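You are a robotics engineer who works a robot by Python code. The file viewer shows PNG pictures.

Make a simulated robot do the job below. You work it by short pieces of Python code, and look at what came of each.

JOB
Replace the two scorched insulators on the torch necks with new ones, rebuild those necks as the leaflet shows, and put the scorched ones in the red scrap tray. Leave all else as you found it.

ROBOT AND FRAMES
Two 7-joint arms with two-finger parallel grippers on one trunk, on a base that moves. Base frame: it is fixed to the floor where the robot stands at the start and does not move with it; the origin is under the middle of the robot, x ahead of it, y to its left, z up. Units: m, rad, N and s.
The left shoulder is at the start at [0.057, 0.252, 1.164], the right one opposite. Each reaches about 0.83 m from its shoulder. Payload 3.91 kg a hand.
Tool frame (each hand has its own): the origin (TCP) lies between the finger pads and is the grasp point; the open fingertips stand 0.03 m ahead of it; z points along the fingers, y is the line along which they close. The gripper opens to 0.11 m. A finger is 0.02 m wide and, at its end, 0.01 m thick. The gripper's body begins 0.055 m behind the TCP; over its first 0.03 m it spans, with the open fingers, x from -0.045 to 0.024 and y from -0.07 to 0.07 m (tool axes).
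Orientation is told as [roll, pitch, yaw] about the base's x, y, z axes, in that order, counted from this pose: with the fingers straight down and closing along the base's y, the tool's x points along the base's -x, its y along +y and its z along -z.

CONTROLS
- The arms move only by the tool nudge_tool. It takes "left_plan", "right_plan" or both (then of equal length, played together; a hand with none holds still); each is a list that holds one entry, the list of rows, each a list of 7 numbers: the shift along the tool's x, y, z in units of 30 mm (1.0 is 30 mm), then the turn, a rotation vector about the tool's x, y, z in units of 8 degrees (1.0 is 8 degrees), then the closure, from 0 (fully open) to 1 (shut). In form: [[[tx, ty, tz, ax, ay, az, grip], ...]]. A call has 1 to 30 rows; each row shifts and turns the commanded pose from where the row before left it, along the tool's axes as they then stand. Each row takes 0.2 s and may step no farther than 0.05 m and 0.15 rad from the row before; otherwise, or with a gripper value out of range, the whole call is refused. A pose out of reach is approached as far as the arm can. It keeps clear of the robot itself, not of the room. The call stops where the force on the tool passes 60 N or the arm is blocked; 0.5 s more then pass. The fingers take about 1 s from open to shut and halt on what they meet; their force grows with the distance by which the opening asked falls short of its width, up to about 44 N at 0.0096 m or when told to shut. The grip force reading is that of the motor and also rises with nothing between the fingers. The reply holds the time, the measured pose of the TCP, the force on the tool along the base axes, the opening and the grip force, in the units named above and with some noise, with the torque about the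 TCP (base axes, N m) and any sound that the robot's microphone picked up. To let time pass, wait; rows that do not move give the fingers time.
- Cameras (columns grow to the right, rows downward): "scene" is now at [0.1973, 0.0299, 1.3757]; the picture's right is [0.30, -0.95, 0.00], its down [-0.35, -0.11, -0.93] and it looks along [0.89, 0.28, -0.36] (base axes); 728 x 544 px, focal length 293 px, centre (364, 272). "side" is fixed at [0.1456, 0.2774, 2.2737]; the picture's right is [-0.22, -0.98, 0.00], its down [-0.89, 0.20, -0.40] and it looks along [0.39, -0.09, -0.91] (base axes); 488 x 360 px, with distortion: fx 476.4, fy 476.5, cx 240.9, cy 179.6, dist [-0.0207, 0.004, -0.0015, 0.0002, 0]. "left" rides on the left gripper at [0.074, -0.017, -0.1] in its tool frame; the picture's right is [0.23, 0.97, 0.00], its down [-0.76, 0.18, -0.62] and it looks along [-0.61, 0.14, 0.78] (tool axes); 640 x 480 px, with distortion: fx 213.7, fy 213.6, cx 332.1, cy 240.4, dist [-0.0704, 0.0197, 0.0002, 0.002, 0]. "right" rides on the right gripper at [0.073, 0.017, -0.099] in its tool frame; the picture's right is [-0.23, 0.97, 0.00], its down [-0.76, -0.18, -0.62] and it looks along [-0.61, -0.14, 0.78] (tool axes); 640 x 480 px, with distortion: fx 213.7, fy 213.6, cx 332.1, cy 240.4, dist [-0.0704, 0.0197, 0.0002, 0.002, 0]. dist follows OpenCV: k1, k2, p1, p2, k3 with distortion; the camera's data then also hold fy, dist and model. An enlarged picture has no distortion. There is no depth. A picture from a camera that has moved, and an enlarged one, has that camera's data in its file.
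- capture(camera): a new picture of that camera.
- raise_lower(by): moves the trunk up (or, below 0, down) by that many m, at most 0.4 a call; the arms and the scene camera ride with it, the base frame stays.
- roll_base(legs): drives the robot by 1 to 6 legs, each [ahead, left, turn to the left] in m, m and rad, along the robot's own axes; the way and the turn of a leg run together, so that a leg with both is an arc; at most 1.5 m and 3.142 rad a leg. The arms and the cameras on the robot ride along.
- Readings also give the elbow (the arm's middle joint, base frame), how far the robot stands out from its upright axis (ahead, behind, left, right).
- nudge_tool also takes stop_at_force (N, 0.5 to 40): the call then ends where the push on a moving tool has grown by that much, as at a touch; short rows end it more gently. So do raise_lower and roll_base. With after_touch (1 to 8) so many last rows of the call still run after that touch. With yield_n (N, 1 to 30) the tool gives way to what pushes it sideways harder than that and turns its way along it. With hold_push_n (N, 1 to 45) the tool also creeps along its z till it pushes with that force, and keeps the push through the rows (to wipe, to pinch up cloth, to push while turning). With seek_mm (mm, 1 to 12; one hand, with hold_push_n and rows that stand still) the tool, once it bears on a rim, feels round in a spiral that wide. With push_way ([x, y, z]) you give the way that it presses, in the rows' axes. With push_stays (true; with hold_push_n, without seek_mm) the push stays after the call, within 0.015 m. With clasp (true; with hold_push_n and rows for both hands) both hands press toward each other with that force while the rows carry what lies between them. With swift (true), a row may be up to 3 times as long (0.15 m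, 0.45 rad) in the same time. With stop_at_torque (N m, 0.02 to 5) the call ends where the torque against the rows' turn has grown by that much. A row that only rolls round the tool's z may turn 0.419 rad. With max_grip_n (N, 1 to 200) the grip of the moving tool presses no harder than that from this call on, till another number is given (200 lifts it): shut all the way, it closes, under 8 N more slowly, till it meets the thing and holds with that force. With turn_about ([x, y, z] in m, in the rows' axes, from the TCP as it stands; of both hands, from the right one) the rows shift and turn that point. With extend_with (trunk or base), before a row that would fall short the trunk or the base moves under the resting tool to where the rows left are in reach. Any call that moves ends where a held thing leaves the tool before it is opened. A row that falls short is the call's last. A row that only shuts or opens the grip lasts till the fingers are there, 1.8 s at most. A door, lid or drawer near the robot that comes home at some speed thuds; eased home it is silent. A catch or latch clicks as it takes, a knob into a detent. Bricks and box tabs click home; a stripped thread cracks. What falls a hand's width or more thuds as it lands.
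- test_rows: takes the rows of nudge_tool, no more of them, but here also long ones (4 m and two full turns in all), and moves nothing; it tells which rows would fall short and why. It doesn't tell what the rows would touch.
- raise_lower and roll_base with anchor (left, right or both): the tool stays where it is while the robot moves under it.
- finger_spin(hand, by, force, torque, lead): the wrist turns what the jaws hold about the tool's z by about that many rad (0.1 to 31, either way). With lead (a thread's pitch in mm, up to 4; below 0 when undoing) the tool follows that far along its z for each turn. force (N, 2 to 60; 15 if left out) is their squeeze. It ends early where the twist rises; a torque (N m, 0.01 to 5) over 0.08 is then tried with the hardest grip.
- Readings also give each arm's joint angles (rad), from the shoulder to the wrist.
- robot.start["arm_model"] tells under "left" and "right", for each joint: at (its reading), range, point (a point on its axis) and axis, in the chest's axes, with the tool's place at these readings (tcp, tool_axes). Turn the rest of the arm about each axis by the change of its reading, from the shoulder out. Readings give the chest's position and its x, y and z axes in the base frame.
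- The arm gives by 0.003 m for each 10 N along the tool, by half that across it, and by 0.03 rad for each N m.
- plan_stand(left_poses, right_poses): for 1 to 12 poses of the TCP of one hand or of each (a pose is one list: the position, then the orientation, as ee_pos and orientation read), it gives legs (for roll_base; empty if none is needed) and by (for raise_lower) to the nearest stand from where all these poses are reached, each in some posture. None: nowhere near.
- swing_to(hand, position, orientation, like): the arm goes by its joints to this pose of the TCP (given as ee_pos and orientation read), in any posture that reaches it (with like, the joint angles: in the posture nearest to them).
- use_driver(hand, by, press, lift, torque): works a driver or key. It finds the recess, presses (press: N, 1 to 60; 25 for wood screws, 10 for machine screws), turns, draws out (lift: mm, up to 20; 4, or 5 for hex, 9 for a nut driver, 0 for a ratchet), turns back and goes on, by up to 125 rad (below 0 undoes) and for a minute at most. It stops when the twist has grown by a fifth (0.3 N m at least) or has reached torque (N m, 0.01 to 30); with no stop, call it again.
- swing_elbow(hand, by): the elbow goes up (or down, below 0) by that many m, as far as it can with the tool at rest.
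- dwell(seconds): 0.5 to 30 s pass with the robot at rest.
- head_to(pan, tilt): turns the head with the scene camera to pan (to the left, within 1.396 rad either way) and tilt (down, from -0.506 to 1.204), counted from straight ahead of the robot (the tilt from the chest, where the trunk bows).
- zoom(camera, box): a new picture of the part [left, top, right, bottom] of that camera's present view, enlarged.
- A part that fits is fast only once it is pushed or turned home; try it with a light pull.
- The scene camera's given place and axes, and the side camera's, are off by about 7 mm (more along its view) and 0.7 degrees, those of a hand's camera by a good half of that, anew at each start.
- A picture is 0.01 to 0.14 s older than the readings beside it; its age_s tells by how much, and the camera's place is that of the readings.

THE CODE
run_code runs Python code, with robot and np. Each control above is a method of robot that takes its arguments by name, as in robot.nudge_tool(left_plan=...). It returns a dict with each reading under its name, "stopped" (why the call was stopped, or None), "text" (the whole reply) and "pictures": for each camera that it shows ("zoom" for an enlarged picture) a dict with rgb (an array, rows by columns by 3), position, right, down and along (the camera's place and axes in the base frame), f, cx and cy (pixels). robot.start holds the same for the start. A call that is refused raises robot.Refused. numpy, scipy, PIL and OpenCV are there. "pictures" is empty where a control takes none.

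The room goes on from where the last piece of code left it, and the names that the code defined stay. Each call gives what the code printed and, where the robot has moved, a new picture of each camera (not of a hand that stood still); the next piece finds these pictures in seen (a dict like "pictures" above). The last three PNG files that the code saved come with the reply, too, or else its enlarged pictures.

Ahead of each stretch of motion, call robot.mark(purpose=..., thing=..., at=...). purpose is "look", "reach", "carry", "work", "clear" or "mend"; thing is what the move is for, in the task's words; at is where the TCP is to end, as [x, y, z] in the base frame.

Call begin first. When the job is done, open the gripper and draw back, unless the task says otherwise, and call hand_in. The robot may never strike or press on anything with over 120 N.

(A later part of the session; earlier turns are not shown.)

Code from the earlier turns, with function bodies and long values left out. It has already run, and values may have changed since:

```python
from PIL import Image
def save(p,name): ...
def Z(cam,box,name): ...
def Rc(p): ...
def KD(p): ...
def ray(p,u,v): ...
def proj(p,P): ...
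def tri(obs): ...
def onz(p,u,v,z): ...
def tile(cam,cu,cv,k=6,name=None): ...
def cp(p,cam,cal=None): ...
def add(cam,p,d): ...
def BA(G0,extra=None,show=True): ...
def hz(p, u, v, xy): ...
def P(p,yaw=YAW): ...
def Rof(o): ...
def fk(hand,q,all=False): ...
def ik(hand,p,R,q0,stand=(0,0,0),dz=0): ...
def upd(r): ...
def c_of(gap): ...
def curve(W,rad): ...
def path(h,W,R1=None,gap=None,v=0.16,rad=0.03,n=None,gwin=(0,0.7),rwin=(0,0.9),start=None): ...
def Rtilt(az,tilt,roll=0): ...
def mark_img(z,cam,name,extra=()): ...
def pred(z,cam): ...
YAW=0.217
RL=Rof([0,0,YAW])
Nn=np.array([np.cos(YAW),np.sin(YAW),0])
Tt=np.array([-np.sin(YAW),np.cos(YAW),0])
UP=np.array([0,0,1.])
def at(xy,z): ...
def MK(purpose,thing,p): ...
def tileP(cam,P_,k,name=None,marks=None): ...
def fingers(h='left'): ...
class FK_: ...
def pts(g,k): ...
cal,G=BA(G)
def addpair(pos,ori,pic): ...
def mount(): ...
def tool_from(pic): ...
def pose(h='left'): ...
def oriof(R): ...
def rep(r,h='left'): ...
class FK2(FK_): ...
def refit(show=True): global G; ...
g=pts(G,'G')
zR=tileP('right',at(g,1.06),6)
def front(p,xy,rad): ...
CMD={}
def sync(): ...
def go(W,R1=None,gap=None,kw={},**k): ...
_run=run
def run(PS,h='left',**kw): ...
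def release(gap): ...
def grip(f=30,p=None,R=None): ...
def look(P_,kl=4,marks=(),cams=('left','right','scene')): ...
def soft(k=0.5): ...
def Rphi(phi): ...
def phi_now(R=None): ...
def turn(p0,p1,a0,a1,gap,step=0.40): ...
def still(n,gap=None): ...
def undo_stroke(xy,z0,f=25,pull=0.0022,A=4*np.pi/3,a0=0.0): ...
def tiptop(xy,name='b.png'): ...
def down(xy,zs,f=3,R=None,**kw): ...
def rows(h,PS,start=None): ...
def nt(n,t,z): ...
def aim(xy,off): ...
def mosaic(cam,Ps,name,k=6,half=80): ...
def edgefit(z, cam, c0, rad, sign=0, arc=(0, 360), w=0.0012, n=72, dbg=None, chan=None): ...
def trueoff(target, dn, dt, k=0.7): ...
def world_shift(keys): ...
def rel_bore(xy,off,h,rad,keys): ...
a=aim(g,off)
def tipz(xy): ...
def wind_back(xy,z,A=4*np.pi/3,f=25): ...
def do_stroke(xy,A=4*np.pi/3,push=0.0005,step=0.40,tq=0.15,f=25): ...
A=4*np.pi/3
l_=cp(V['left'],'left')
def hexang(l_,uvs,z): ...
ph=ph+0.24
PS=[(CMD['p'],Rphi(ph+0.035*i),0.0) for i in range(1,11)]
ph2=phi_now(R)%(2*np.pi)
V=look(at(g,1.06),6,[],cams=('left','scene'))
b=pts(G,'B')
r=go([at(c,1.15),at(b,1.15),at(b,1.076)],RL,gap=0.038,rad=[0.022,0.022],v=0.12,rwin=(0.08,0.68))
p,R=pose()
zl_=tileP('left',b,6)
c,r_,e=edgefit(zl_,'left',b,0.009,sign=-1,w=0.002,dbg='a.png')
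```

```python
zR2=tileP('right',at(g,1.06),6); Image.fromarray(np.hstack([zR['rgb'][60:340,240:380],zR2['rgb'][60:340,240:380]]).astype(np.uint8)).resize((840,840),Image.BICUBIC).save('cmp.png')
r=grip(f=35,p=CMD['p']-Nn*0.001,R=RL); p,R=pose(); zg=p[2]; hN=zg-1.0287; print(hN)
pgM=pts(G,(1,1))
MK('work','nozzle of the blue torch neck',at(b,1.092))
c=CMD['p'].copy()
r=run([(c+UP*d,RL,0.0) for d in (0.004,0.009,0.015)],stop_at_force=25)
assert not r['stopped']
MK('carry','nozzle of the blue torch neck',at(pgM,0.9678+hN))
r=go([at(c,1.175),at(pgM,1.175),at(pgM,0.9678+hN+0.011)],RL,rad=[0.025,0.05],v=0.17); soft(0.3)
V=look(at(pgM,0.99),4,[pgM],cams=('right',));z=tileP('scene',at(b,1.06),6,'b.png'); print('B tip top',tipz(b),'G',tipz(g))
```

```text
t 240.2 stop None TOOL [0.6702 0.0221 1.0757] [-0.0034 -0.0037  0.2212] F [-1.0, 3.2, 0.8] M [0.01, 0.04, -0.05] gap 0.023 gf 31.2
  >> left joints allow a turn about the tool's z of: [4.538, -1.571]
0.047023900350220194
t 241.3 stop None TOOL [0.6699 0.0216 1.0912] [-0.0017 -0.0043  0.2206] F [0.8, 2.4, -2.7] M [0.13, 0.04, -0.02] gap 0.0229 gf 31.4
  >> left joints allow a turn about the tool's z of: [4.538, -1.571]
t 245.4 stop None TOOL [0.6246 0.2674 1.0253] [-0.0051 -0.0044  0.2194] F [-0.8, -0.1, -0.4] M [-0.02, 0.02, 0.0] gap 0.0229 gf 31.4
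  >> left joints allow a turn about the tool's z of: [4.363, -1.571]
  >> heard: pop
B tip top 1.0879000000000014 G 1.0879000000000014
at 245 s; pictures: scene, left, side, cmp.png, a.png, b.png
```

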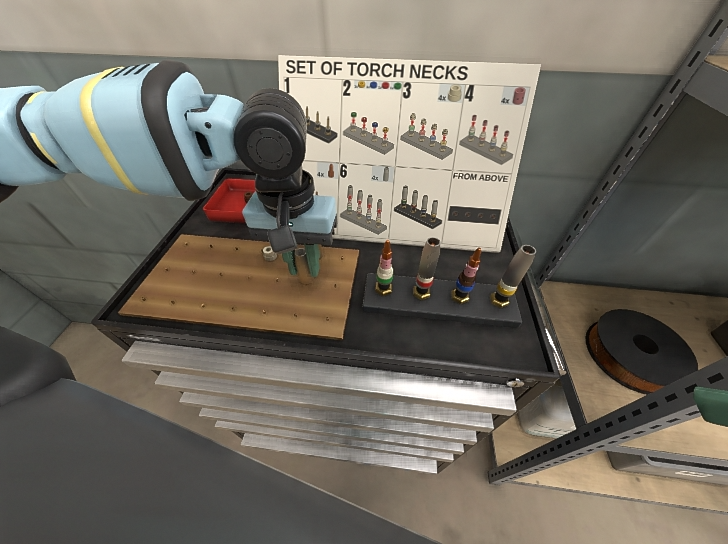

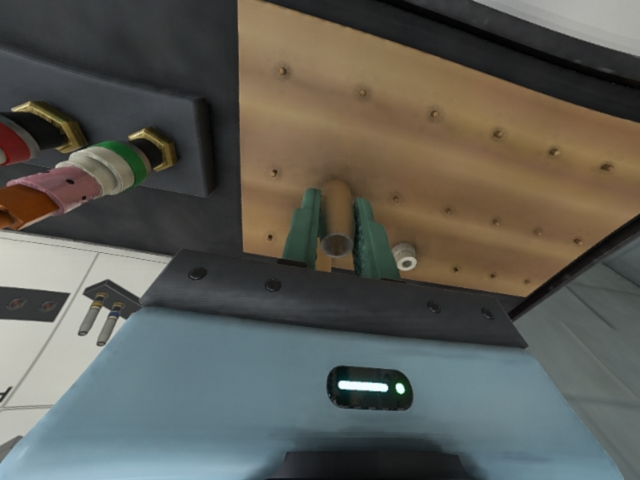

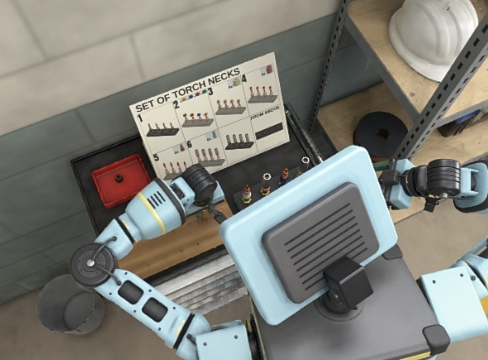

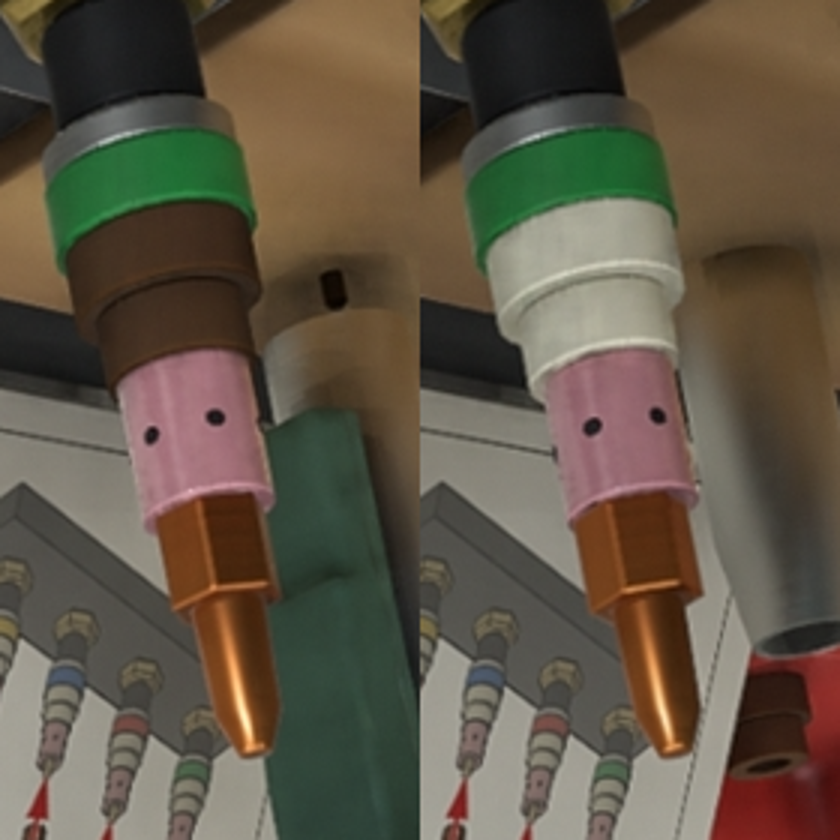

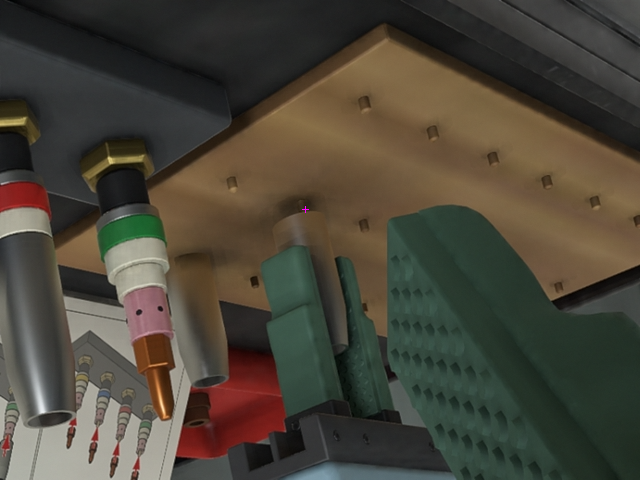

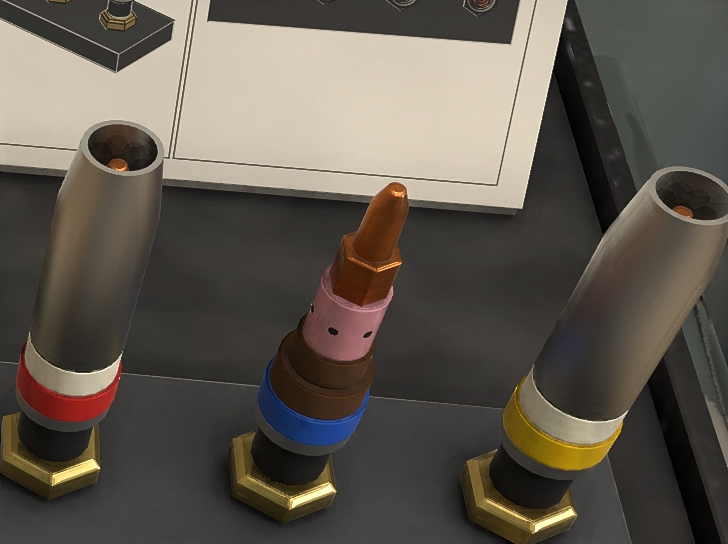

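```python
s_=cp(z,'scene'); print(hexang(s_,[(334,293),(362,305)],1.0552),hexang(s_,[(362,305),(386,296)],1.0552),hexang(s_,[(346,256),(376,268)],1.066),hexang(s_,[(376,268),(402,261)],1.066))
zf=0.9678+hN
r=down(pgM,[zf+d for d in (0.007,0.004,0.002,0.0005,-0.001,-0.0025,-0.004,-0.0055)]); assert r['stopped']; NZB=pose()
MK('clear','nozzle of the blue torch neck',at(pgM,1.08))
r=release(0.036)
def rolled(PS,a0,a1,i0,i1):
    out=[]
    for i,(p_,R_,g_) in enumerate(PS):
        u=np.clip((i-i0+1)/(i1-i0+1),0,1); k=0.2
        w=u*u/(2*k*(1-k)) if u<k else (1-(1-u)**2/(2*k*(1-k)) if u>1-k else (u-k/2)/(1-k))
        out.append((p_,Rphi(a0+(a1-a0)*w),g_))
    return out
MK('reach','contact tip of the blue torch neck',at(b,1.0868))
c=CMD['p'].copy()
PS=path('left',[at(c,1.15),at(b,1.15),at(b,1.094)],RL,gap=0.026,gwin=(0.3,0.8),rad=[0.05,0.025],n=21,start=(CMD['p'],CMD['R']))
PS=rolled(PS,0,A,5,19); rw=np.array(rows('left',PS,(CMD['p'],CMD['R']))); print(np.abs(rw[:,3:6]).max(0)*np.radians(8),[round(x[0][2],3) for x in PS])
t=robot.test_rows(left_plan=[rw.tolist()])['text']; print(t); assert 'every row' in t
r=run(PS); print(r['left_elbow'])
D=world_shift('RY'); p,R=pose(); print((p-b)@Nn,(p-b)@Tt)
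V=look(at(b,1.065),5,fingers()[-2:-1])
```

```text
(np.float64(3.1575376686259915), np.float64(0.006653190348275996)) (np.float64(1.3679911193588694), np.float64(0.006804035361815376)) (np.float64(4.603292170581099), np.float64(0.006920447467778839)) (np.float64(55.8688790279768), np.float64(0.006768357041206306))
t 247.1 stop stopped in row 6 (left hand): the force on the tool changed by as much as was asked; the commanded pose now lies on the row's line, as far along as the tool got TOOL [0.6224 0.2667 1.0155] [-0.0025 -0.003   0.2187] F [0.0, -0.7, 0.2] M [-0.02, -0.01, 0.0] gap 0.0229 gf 30.7
  >> left joints allow a turn about the tool's z of: [4.363, -1.571]
  >> stopped in row 6 (left hand): the force on the tool changed by as much as was asked; the commanded pose now lies on the row's line, as far along as the tool got
t 247.7 stop None TOOL [0.6227 0.266  1.0161] [-0.003  -0.0034  0.2197] F [0.4, 0.3, 0.2] M [-0.04, 0.03, -0.02] gap 0.0361 gf 0.0
  >> left joints allow a turn about the tool's z of: [4.363, -1.571]
[0.     0.     0.3491] [np.float64(1.018), np.float64(1.026), np.float64(1.039), np.float64(1.058), np.float64(1.081), np.float64(1.107), np.float64(1.131), np.float64(1.146), np.float64(1.15), np.float64(1.15), np.float64(1.15), np.float64(1.15), np.float64(1.15), np.float64(1.15), np.float64(1.15), np.float64(1.15), np.float64(1.136), np.float64(1.118), np.float64(1.105), np.float64(1.097), np.float64(1.094)]
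every row is in reach
Traceback (most recent call last):
  File "code66", line 18, in <module>
    r=run(PS); print(r['left_elbow'])
  File "code25", line 4, in run
    r=_run(PS,h,**kw)
  File "code24", line 16, in run
    r=upd(robot.nudge_tool(left_plan=[rows(h,PS,(CMD['p'],CMD['R']))],**kw)); GAP[h]=PS[-1][2]
          ~~~~~~~~~~~~~~~~^^^^^^^^^^^^^^^^^^^^^^^^^^^^^^^^^^^^^^^^^^^^^^^^^
Refused: row 7 steps farther than a row can; nothing moved
at 248 s; pictures: scene, left, side
```

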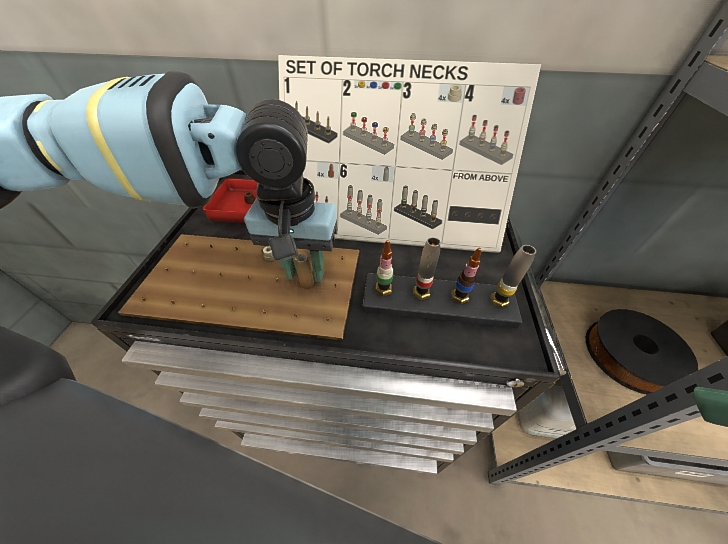

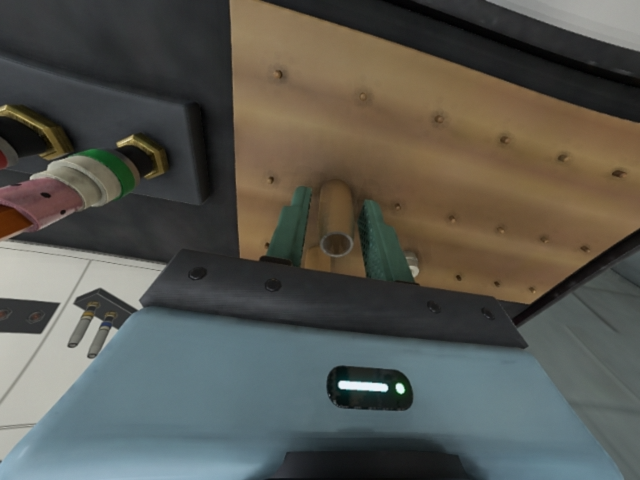

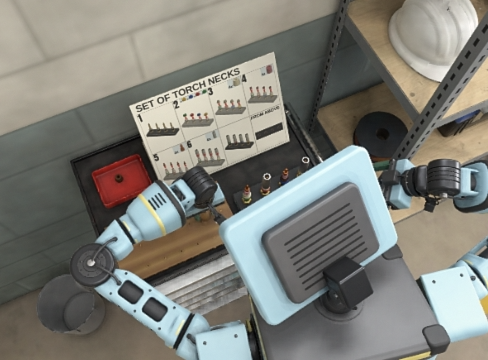

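```python
PS=path('left',[at(c,1.15),at(b,1.15),at(b,1.094)],RL,gap=0.026,gwin=(0.3,0.8),rad=[0.05,0.025],n=23,start=(CMD['p'],CMD['R']))
ang=np.cumsum([0.05,0.11]+[0.146]*21); PS=[(p_,Rphi(k),g_) for (p_,_,g_),k in zip(PS,ang)]
rest=A-ang[-1]; PS+=[(PS[-1][0],Rphi(ang[-1]+rest*k),0.026) for k in (0.27,0.6,0.87,1.0)]
r=run(PS); print(r['left_elbow'])
p,R=pose(); print((p-b)@Nn,(p-b)@Tt)
V=look(at(b,1.065),5,fingers()[-2:-1]); D=world_shift('Y')
```

```text
t 253.5 stop None TOOL [0.6703 0.0222 1.0955] [-0.0024  0.004   2.3131] F [1.5, -1.0, -0.5] M [0.02, -0.01, 0.0] gap 0.0261 gf 0.1
  >> left joints allow a turn about the tool's z of: [0.349, -5.76]
[0.5652, 0.3068, 1.2303]
0.0010344264407903165 0.0007050873762980003
    Y 0.06 1.22 9.01 0.015
at 254 s; pictures: scene, left, side, a.png, b.png, c.png
```

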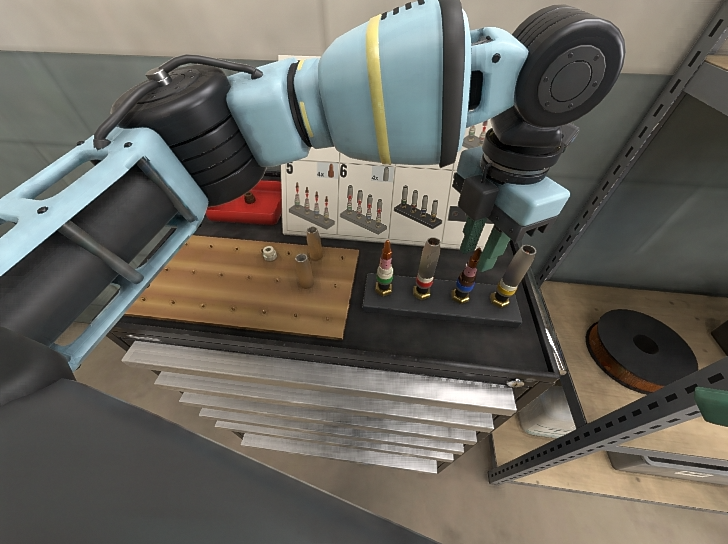

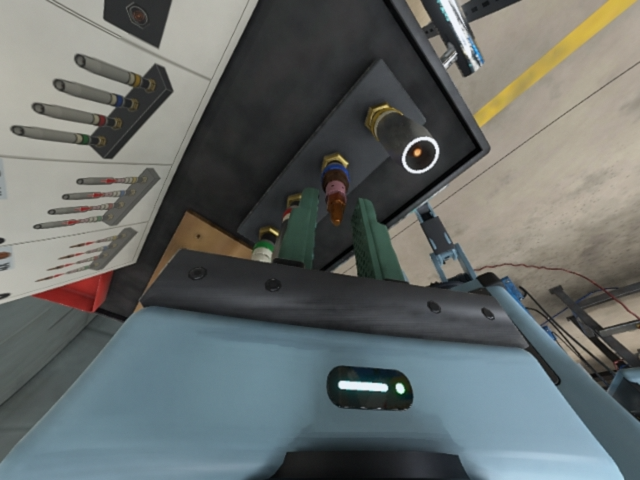

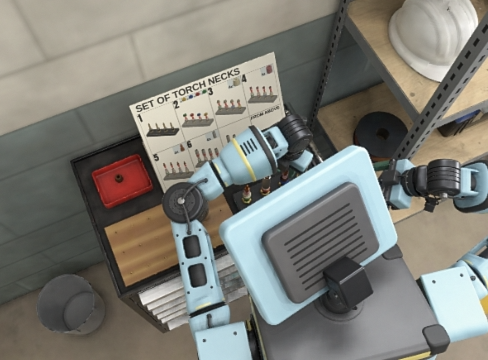

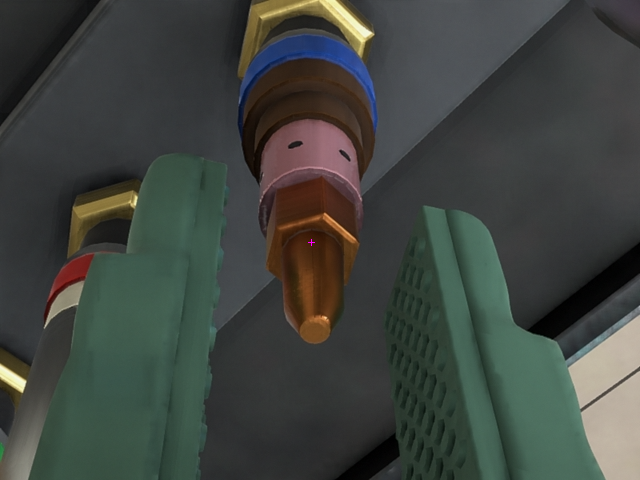

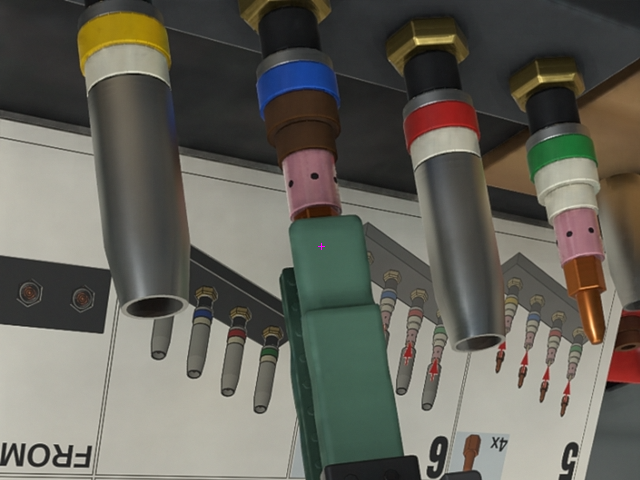

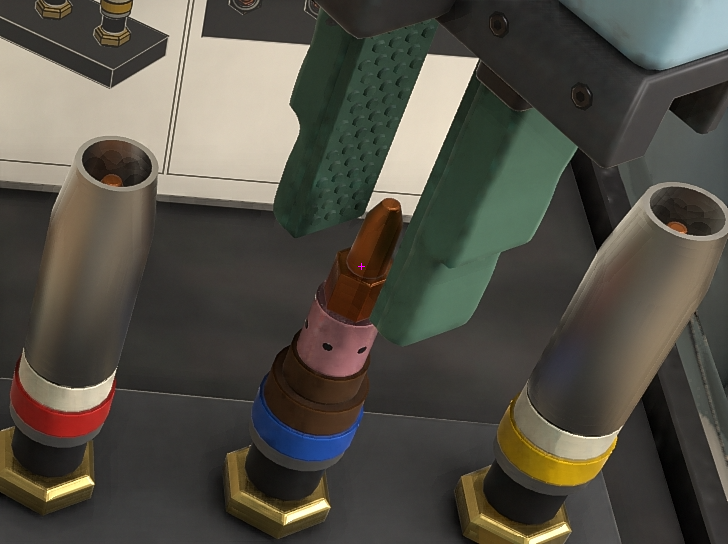

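```python
trueoff(b,0.9,-0.3,0.6); CMD['p'][2]=1.0947
r=run([(at(b,1.0905),Rphi(A),0.024),(at(b,1.0872),Rphi(A),0.022),(at(b,1.0872),Rphi(A),0.0)],max_grip_n=44)
MK('work','contact tip of the blue torch neck',at(b,1.091))
r=run([(at(b,1.0872),Rphi(A-k),0.0) for k in (0.05,0.12,0.2,0.28)])
V=look(at(b,1.06),6,[],cams=('left',))
```

```text
t 254.7 stop None TOOL [0.67   0.022  1.0869] [0.0005 0.0028 2.3146] F [-0.5, 0.5, 0.1] M [-0.06, -0.02, 0.02] gap 0.0121 gf 43.6
  >> left joints allow a turn about the tool's z of: [0.349, -5.76]
t 255.9 stop None TOOL [0.6699 0.0216 1.0852] [-0.0011  0.0035  2.5902] F [2.4, 0.2, 0.4] M [-0.01, 0.01, -0.03] gap 0.0121 gf 44.1
  >> left joints allow a turn about the tool's z of: [0.524, -5.411]
at 256 s; pictures: scene, left, side, a.png
```

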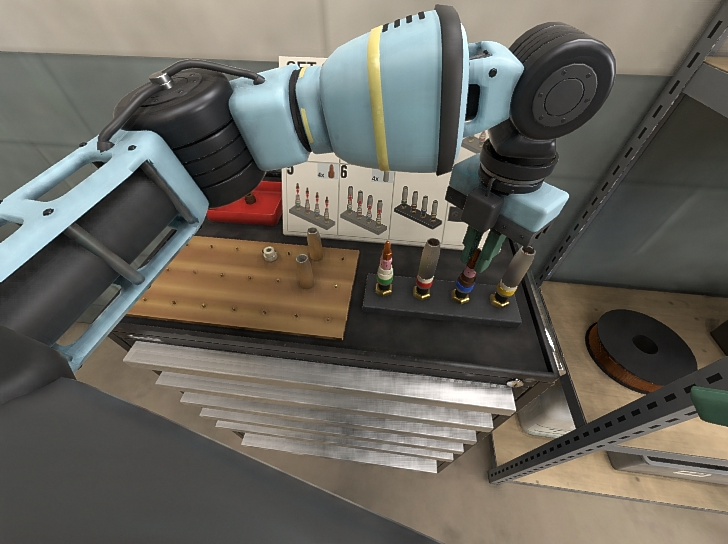

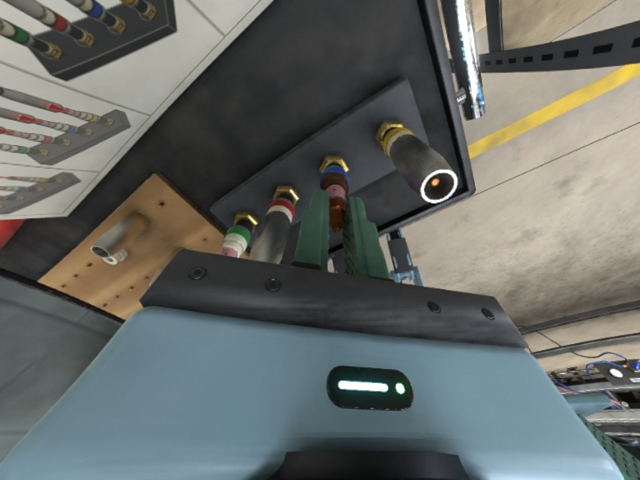

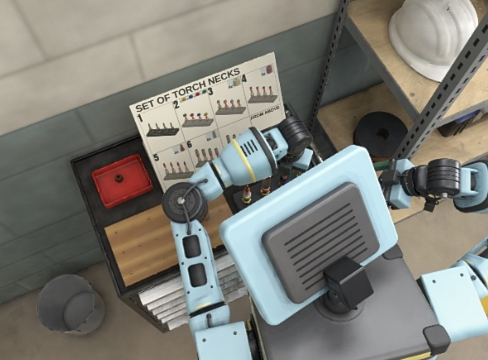

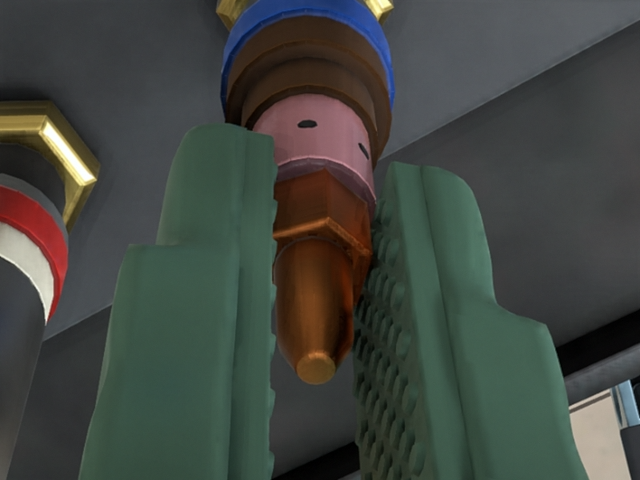

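```python
B0=-np.pi/3; zc=1.0872; adv=(A-B0)/2/np.pi*0.0008
r=run(turn(at(b,zc),at(b,zc+adv),A-0.28,B0,0.0),max_grip_n=25); zc+=adv; print(r['left_elbow'],r['left_joint angles'])
for i in range(4):
    assert not r['stopped'] and r['left_elbow'][2]>1.15
    r=run([(CMD['p'],CMD['R'],0.0215)]+turn(CMD['p'],at(b,zc),B0,A,0.0215)+[(at(b,zc),Rphi(A),0.0)],max_grip_n=25)
    PS=turn(at(b,zc),at(b,zc+adv),A,B0,0.0); zc+=adv
    if i==3: PS+=[(at(b,zc+0.0025),Rphi(B0),0.0)]*3
    r=run(PS); print(r['left_elbow'],r.get('left_mean force'))
V=look(at(b,1.06),5,[])
```

```text
t 259.1 stop None TOOL [0.6693 0.0214 1.087 ] [-0.0004 -0.0014  1.2687] F [-0.4, 0.4, -2.6] M [-0.06, -0.04, -0.01] gap 0.0122 gf 26.9
  >> left joints allow a turn about the tool's z of: [5.585, -0.524]
[0.5526, 0.3095, 1.2811] [2.253, 0.133, -1.702, 1.44, 1.881, -1.525, 2.546]
t 263.8 stop None TOOL [0.6686 0.0232 1.0869] [-0.0029  0.0012  2.3117] F [0.3, 0.8, -0.8] M [-0.03, 0.01, -0.03] gap 0.0128 gf 25.6
  >> left joints allow a turn about the tool's z of: [0.349, -5.76]
t 267.3 stop None TOOL [0.6702 0.0223 1.0879] [-0.0024 -0.0005  1.2654] F [-0.3, 0.7, 1.0] M [0.03, 0.03, -0.03] gap 0.0128 gf 25.0
  >> left joints allow a turn about the tool's z of: [5.585, -0.524]
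[0.5507, 0.3088, 1.2813] None
t 272.2 stop None TOOL [0.6681 0.0222 1.0884] [-0.0075  0.0017  2.3107] F [-1.5, 2.1, 0.1] M [0.1, 0.04, -0.02] gap 0.0128 gf 26.1
  >> left joints allow a turn about the tool's z of: [0.349, -5.76]
t 275.8 stop None TOOL [0.6686 0.0213 1.0864] [-0.0059 -0.0003  1.2746] F [4.6, 1.5, 0.3] M [0.03, 0.0, 0.02] gap 0.0122 gf 23.9
  >> left joints allow a turn about the tool's z of: [5.585, -0.873]
[0.5529, 0.3053, 1.2861] None
t 280.8 stop None TOOL [0.6685 0.0218 1.0885] [0.0004 0.0013 2.3108] F [-3.3, -0.9, 0.2] M [0.01, 0.02, -0.01] gap 0.0127 gf 21.6
  >> left joints allow a turn about the tool's z of: [0.349, -5.76]
t 284.3 stop None TOOL [0.6684 0.0216 1.0888] [-0.0033  0.0013  1.2687] F [-0.8, -0.2, 5.3] M [0.0, -0.01, 0.01] gap 0.0126 gf 25.6
  >> left joints allow a turn about the tool's z of: [5.585, -0.524]
[0.5538, 0.3087, 1.2845] None
t 289.4 stop None TOOL [0.6682 0.0228 1.088 ] [-0.0037  0.0047  2.3102] F [-0.6, 0.2, -0.1] M [-0.01, 0.0, -0.02] gap 0.0132 gf 24.9
  >> left joints allow a turn about the tool's z of: [0.349, -5.76]
t 293.1 stop None TOOL [0.6683 0.0216 1.0896] [-0.003  -0.0073  1.2698] F [-0.2, 3.8, -0.1] M [0.13, 0.01, -0.01] gap 0.0132 gf 25.6
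  >> left joints allow a turn about the tool's z of: [5.585, -0.524]
[0.5534, 0.3077, 1.2828] [-1.03, 2.69, -0.34]
at 293 s; pictures: scene, left, side, a.png, b.png, c.png
```

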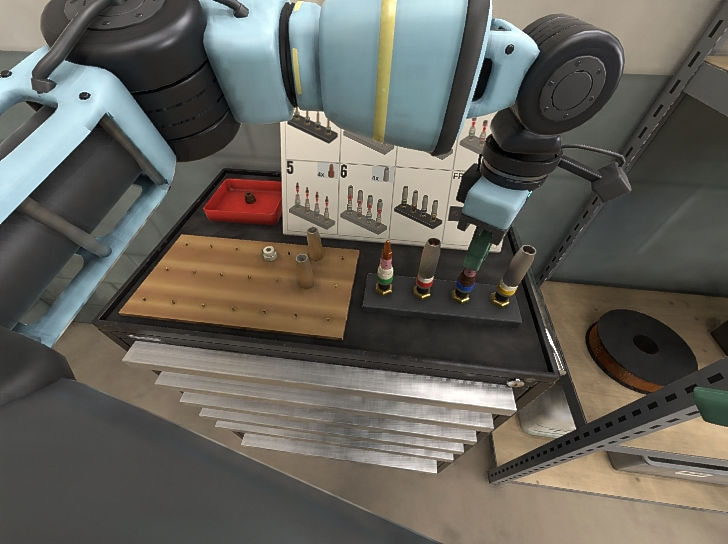

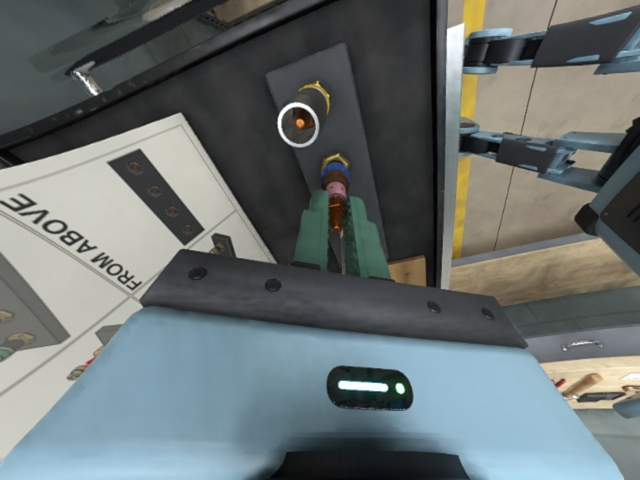

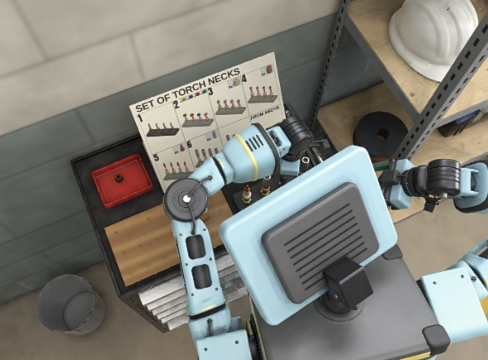

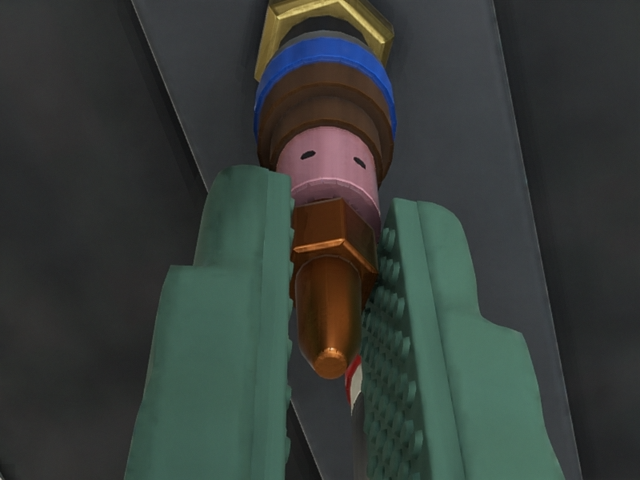

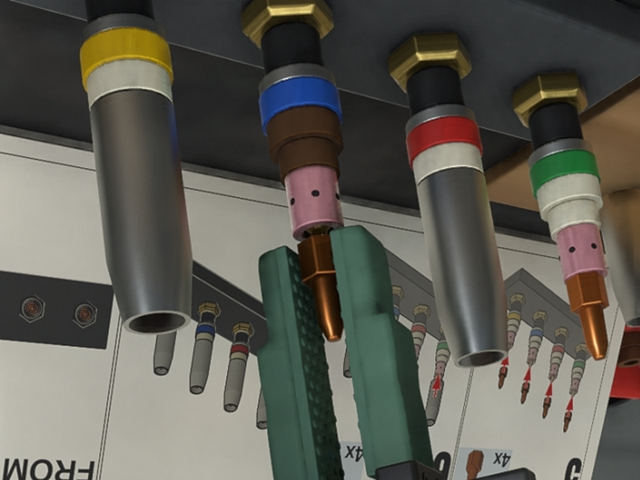

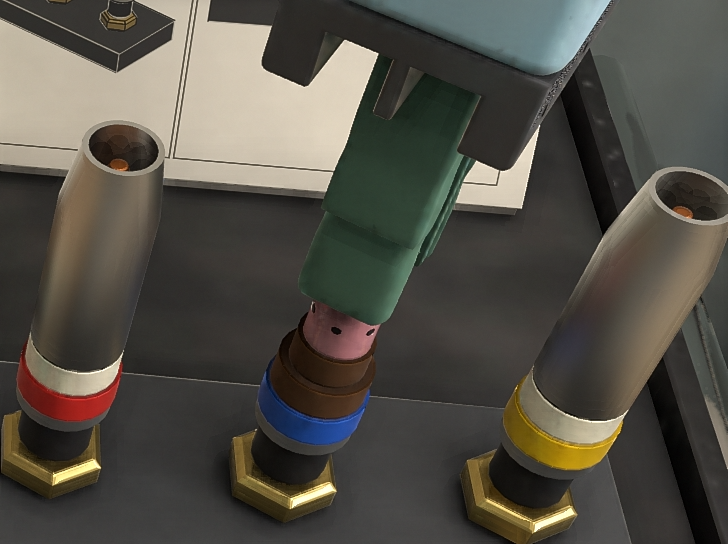

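```python
pgT=pts(G,(1,0)); p0,R=pose()
MK('carry','contact tip of the blue torch neck',at(pgT,0.998))
c=CMD['p'].copy()+Tt*0.0003
r=_run([(c+UP*d,Rphi(B0),0.0) for d in (0.002,0.005,0.009,0.014)],stop_at_force=6)
V=look(at(b,1.07),6,[],cams=('left','right'))
```

```text
t 294.3 stop None TOOL [0.67   0.0235 1.1048] [-0.0076 -0.0055  1.266 ] F [0.2, -0.4, 0.6] M [-0.02, -0.01, 0.03] gap 0.0132 gf 25.9
  >> left joints allow a turn about the tool's z of: [5.585, -0.524]
at 294 s; pictures: scene, left, side, a.png, b.png
```

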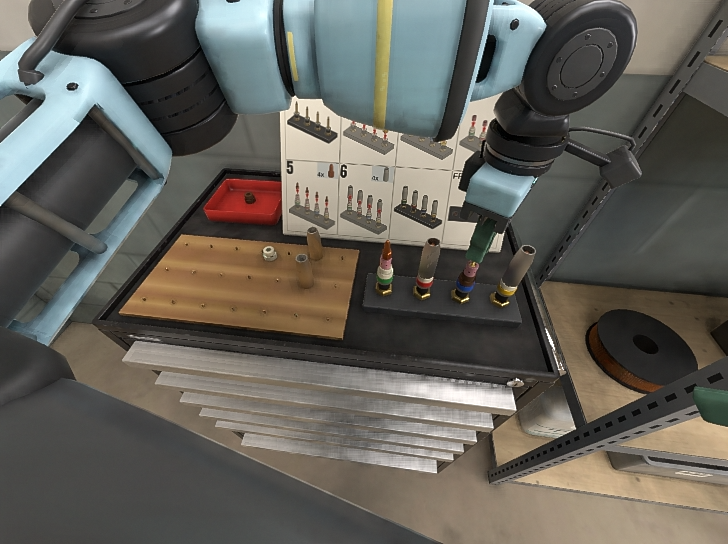

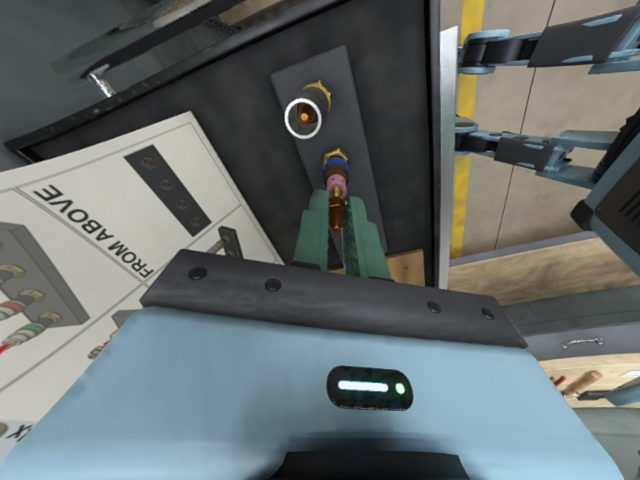

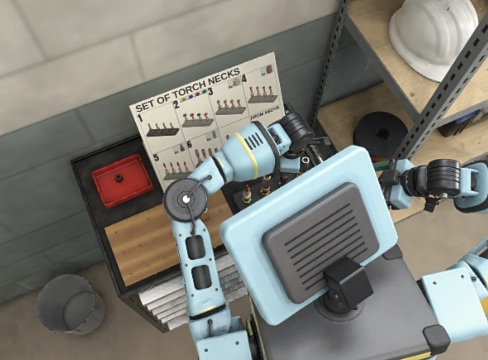

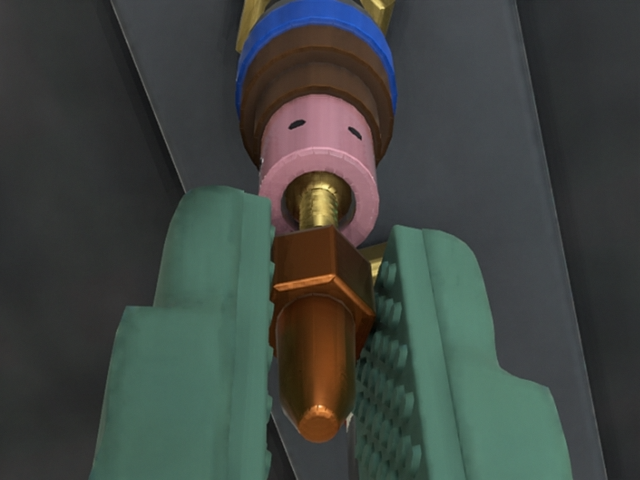

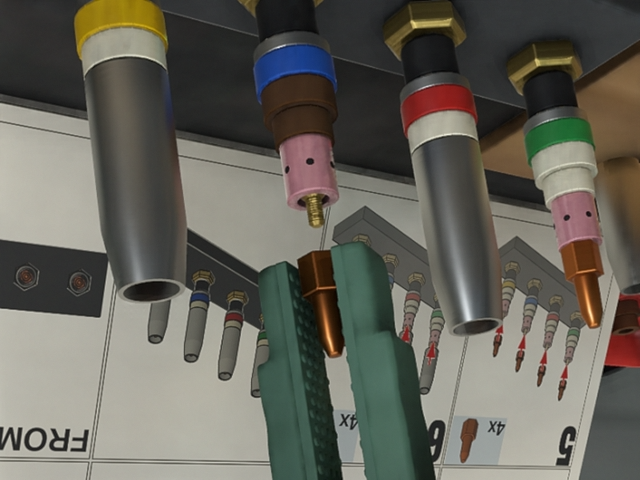

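```python
p,R=pose(); top,r_,e=edgefit(V['left'],'left',p+R@[0,0,-0.0007],0.0021,w=0.0008); off=R.T@(top-p); print(off,r_,e); off[1]=0; off[2]=0.0305
a=aim(pgT,off); soft(0.3); CMD['p'][2]=p[2]
c=CMD['p'].copy()
r=go([at(c,1.145),at(a,1.135),at(a,1.0105)],RL,rad=[0.02,0.05],v=0.17,rwin=(0.05,0.75))
p,R=pose(); print((p-a)@Nn,(p-a)@Tt)
def pegshift(keys,name=None):
    # apparent shift of nearby pegs in the hand camera, by their dark/bright blob against the board
    zs=mosaic('left',[pts(G,k) for k in keys],name or 'c.png',half=50); return zs
V=look(at(pgT,0.98),6,[pgT,p+R@off],cams=('left','scene')); zs=pegshift([(0,0),(2,0),(2,1)])
```

```text
[ 0.0008 -0.0004 -0.0007] 0.0021300310602212894 0.05866917490996402
t 298.1 stop None TOOL [0.5584 0.2523 1.0103] [ 0.0003 -0.002   0.2187] F [-0.8, -0.4, -0.3] M [0.04, 0.02, 0.01] gap 0.0132 gf 24.9
  >> left joints allow a turn about the tool's z of: [4.538, -1.396]
-0.0006630022115749602 -0.0005503490605579904
at 298 s; pictures: scene, left, side, a.png, b.png, c.png
```

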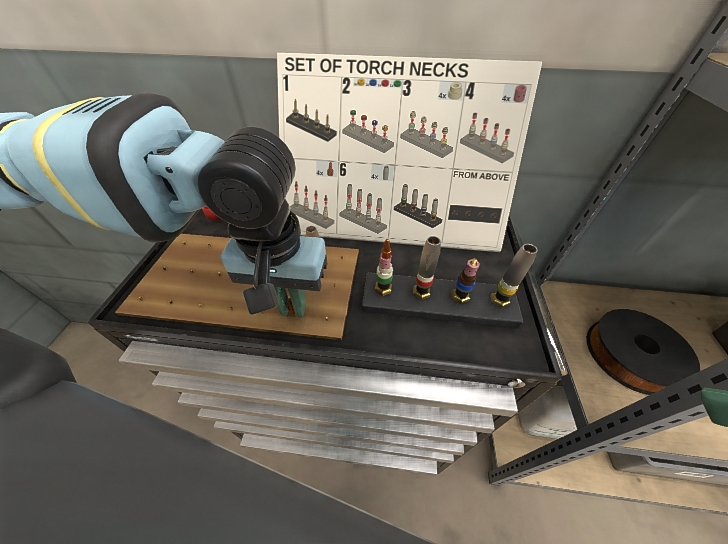

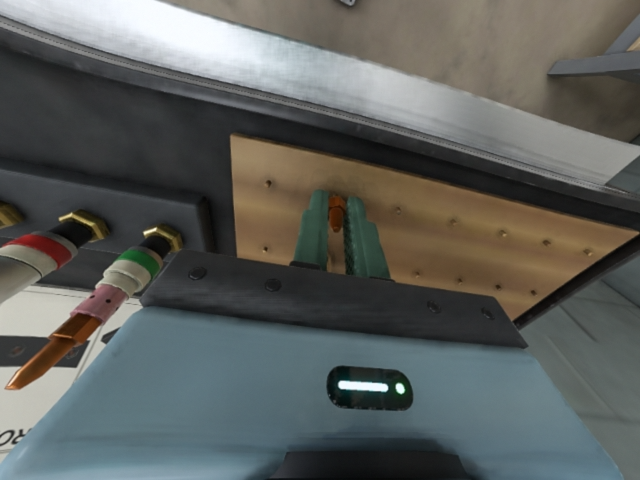

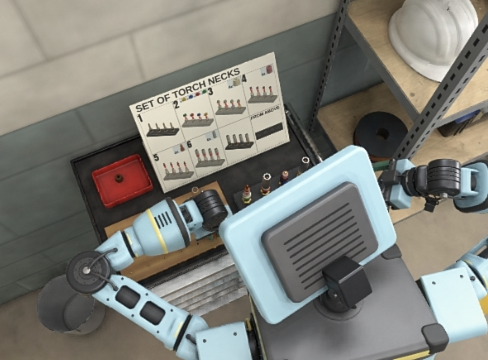

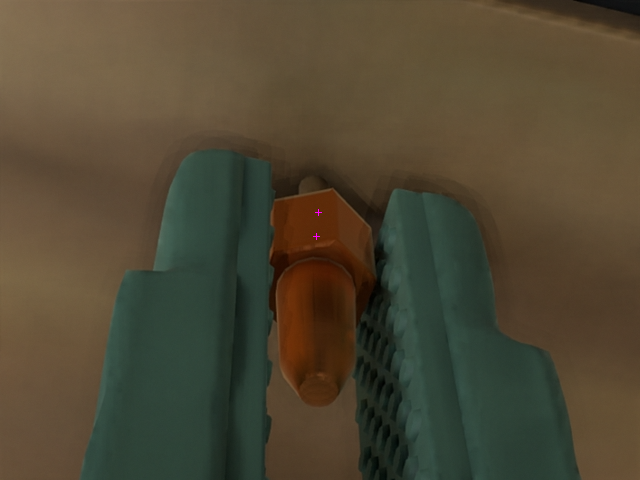

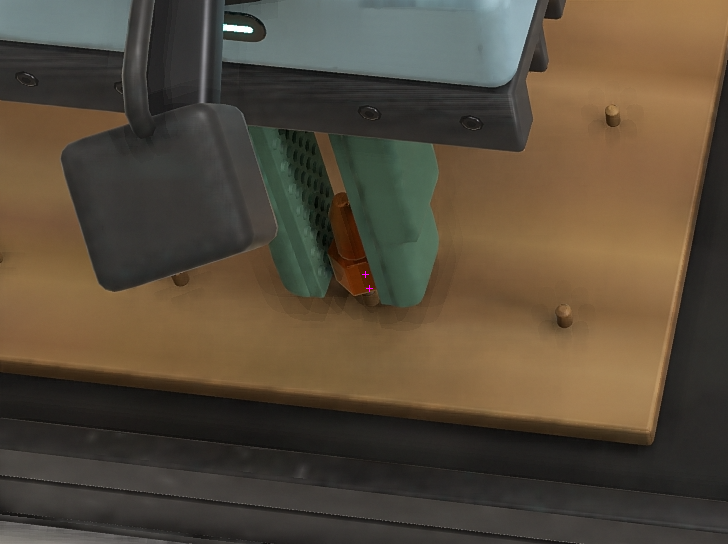

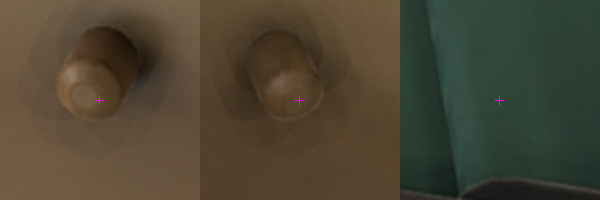

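```python
trueoff(a,-0.1,0.5,0.8)
r=down(a,[1.007,1.0045,1.002,1.0005,0.999,0.9975,0.996,0.9945]); p,R=pose(); print(p[2]-off[2])
V=look(at(pgT,0.975),5,[],cams=('left','scene'))
if r['stopped'] and p[2]<1.0002:
    MK('clear','contact tip of the blue torch neck',at(pgT,1.04))
    r=release(0.028)
    MK('reach','gas diffuser of the blue torch neck',at(b,1.073))
    c=CMD['p'].copy()
    r=go([at(c,1.135),at(b,1.145),at(b,1.0735)],RL,gap=0.030,rad=[0.05,0.025],v=0.17)
    zl_=tileP('left',at(b,1.055),6); c,r_,e=edgefit(zl_,'left',at(b,1.055),0.008,w=0.002,dbg='c.png'); p,R=pose(); print(R.T@(c-p),r_,e); D=world_shift('RY')
```

```text
t 299.4 stop stopped in row 4 (left hand): the force on the tool changed by as much as was asked; the commanded pose now lies on the row's line, as far along as the tool got TOOL [0.5576 0.2503 1.0046] [-0.0012 -0.0022  0.2168] F [-0.3, 0.7, 0.1] M [0.02, 0.0, 0.0] gap 0.0132 gf 25.5
  >> left joints allow a turn about the tool's z of: [4.538, -1.396]
  >> stopped in row 4 (left hand): the force on the tool changed by as much as was asked; the commanded pose now lies on the row's line, as far along as the tool got
0.9740976236666814
at 299 s; pictures: scene, left, side, a.png, b.png
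```

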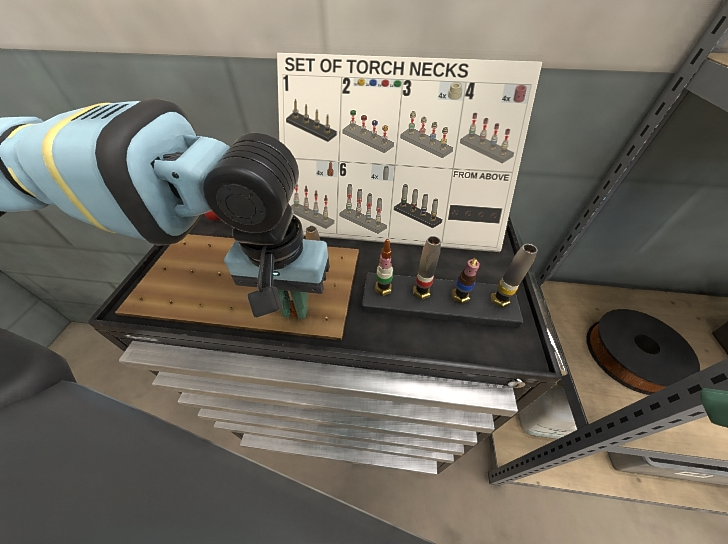

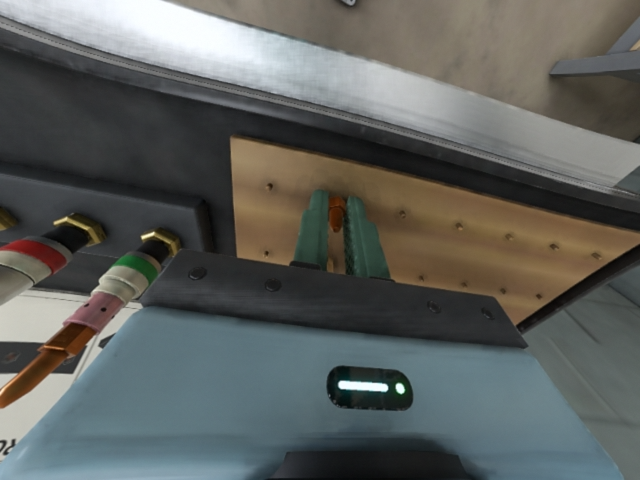

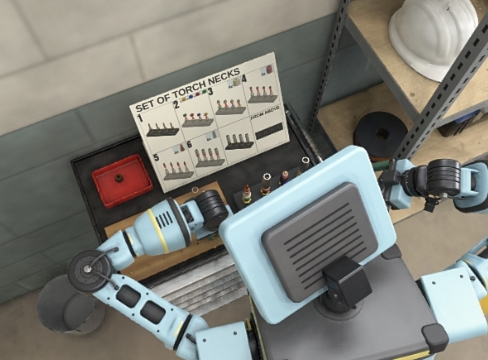

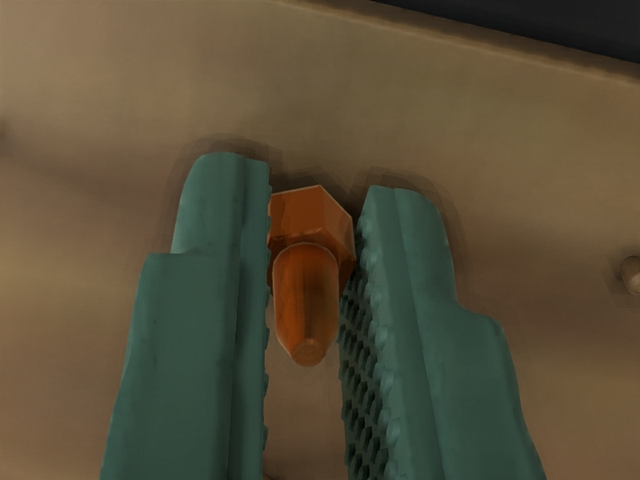

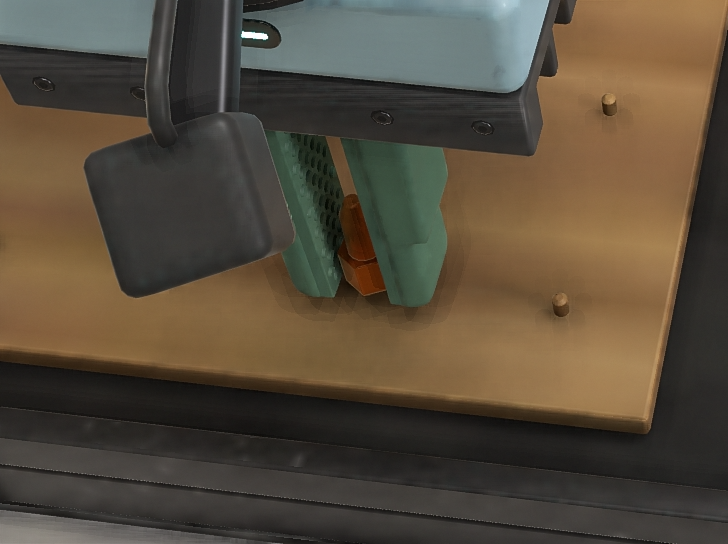

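```python
r=_run(still(2),hold_push_n=4,seek_mm=3); p,R=pose(); print('bottom',p[2]-off[2],(p-a)@Nn,(p-a)@Tt)
CMD['p']=at(a,p[2]); CMD['R']=RL
V=look(at(pgT,0.975),5,[],cams=('left','scene'))
```

```text
t 304.3 stop stopped in row 2 (left hand): it sank and bears again, or is held from two sides; the commanded pose is now the measured one TOOL [0.5595 0.2544 0.9996] [ 0.0009 -0.0035  0.2186] F [0.2, -0.7, 0.4] M [-0.01, 0.01, 0.0] gap 0.0132 gf 25.0
  >> left joints allow a turn about the tool's z of: [4.538, -1.396]
  >> the left tool went since the first touch: [-0.0017, 0.0018, -0.006]
  >> stopped in row 2 (left hand): it sank and bears again, or is held from two sides; the commanded pose is now the measured one
bottom 0.9691265087157893 0.0007999944141073626 0.001264707102269667
at 304 s; pictures: scene, left, side, a.png, b.png
```

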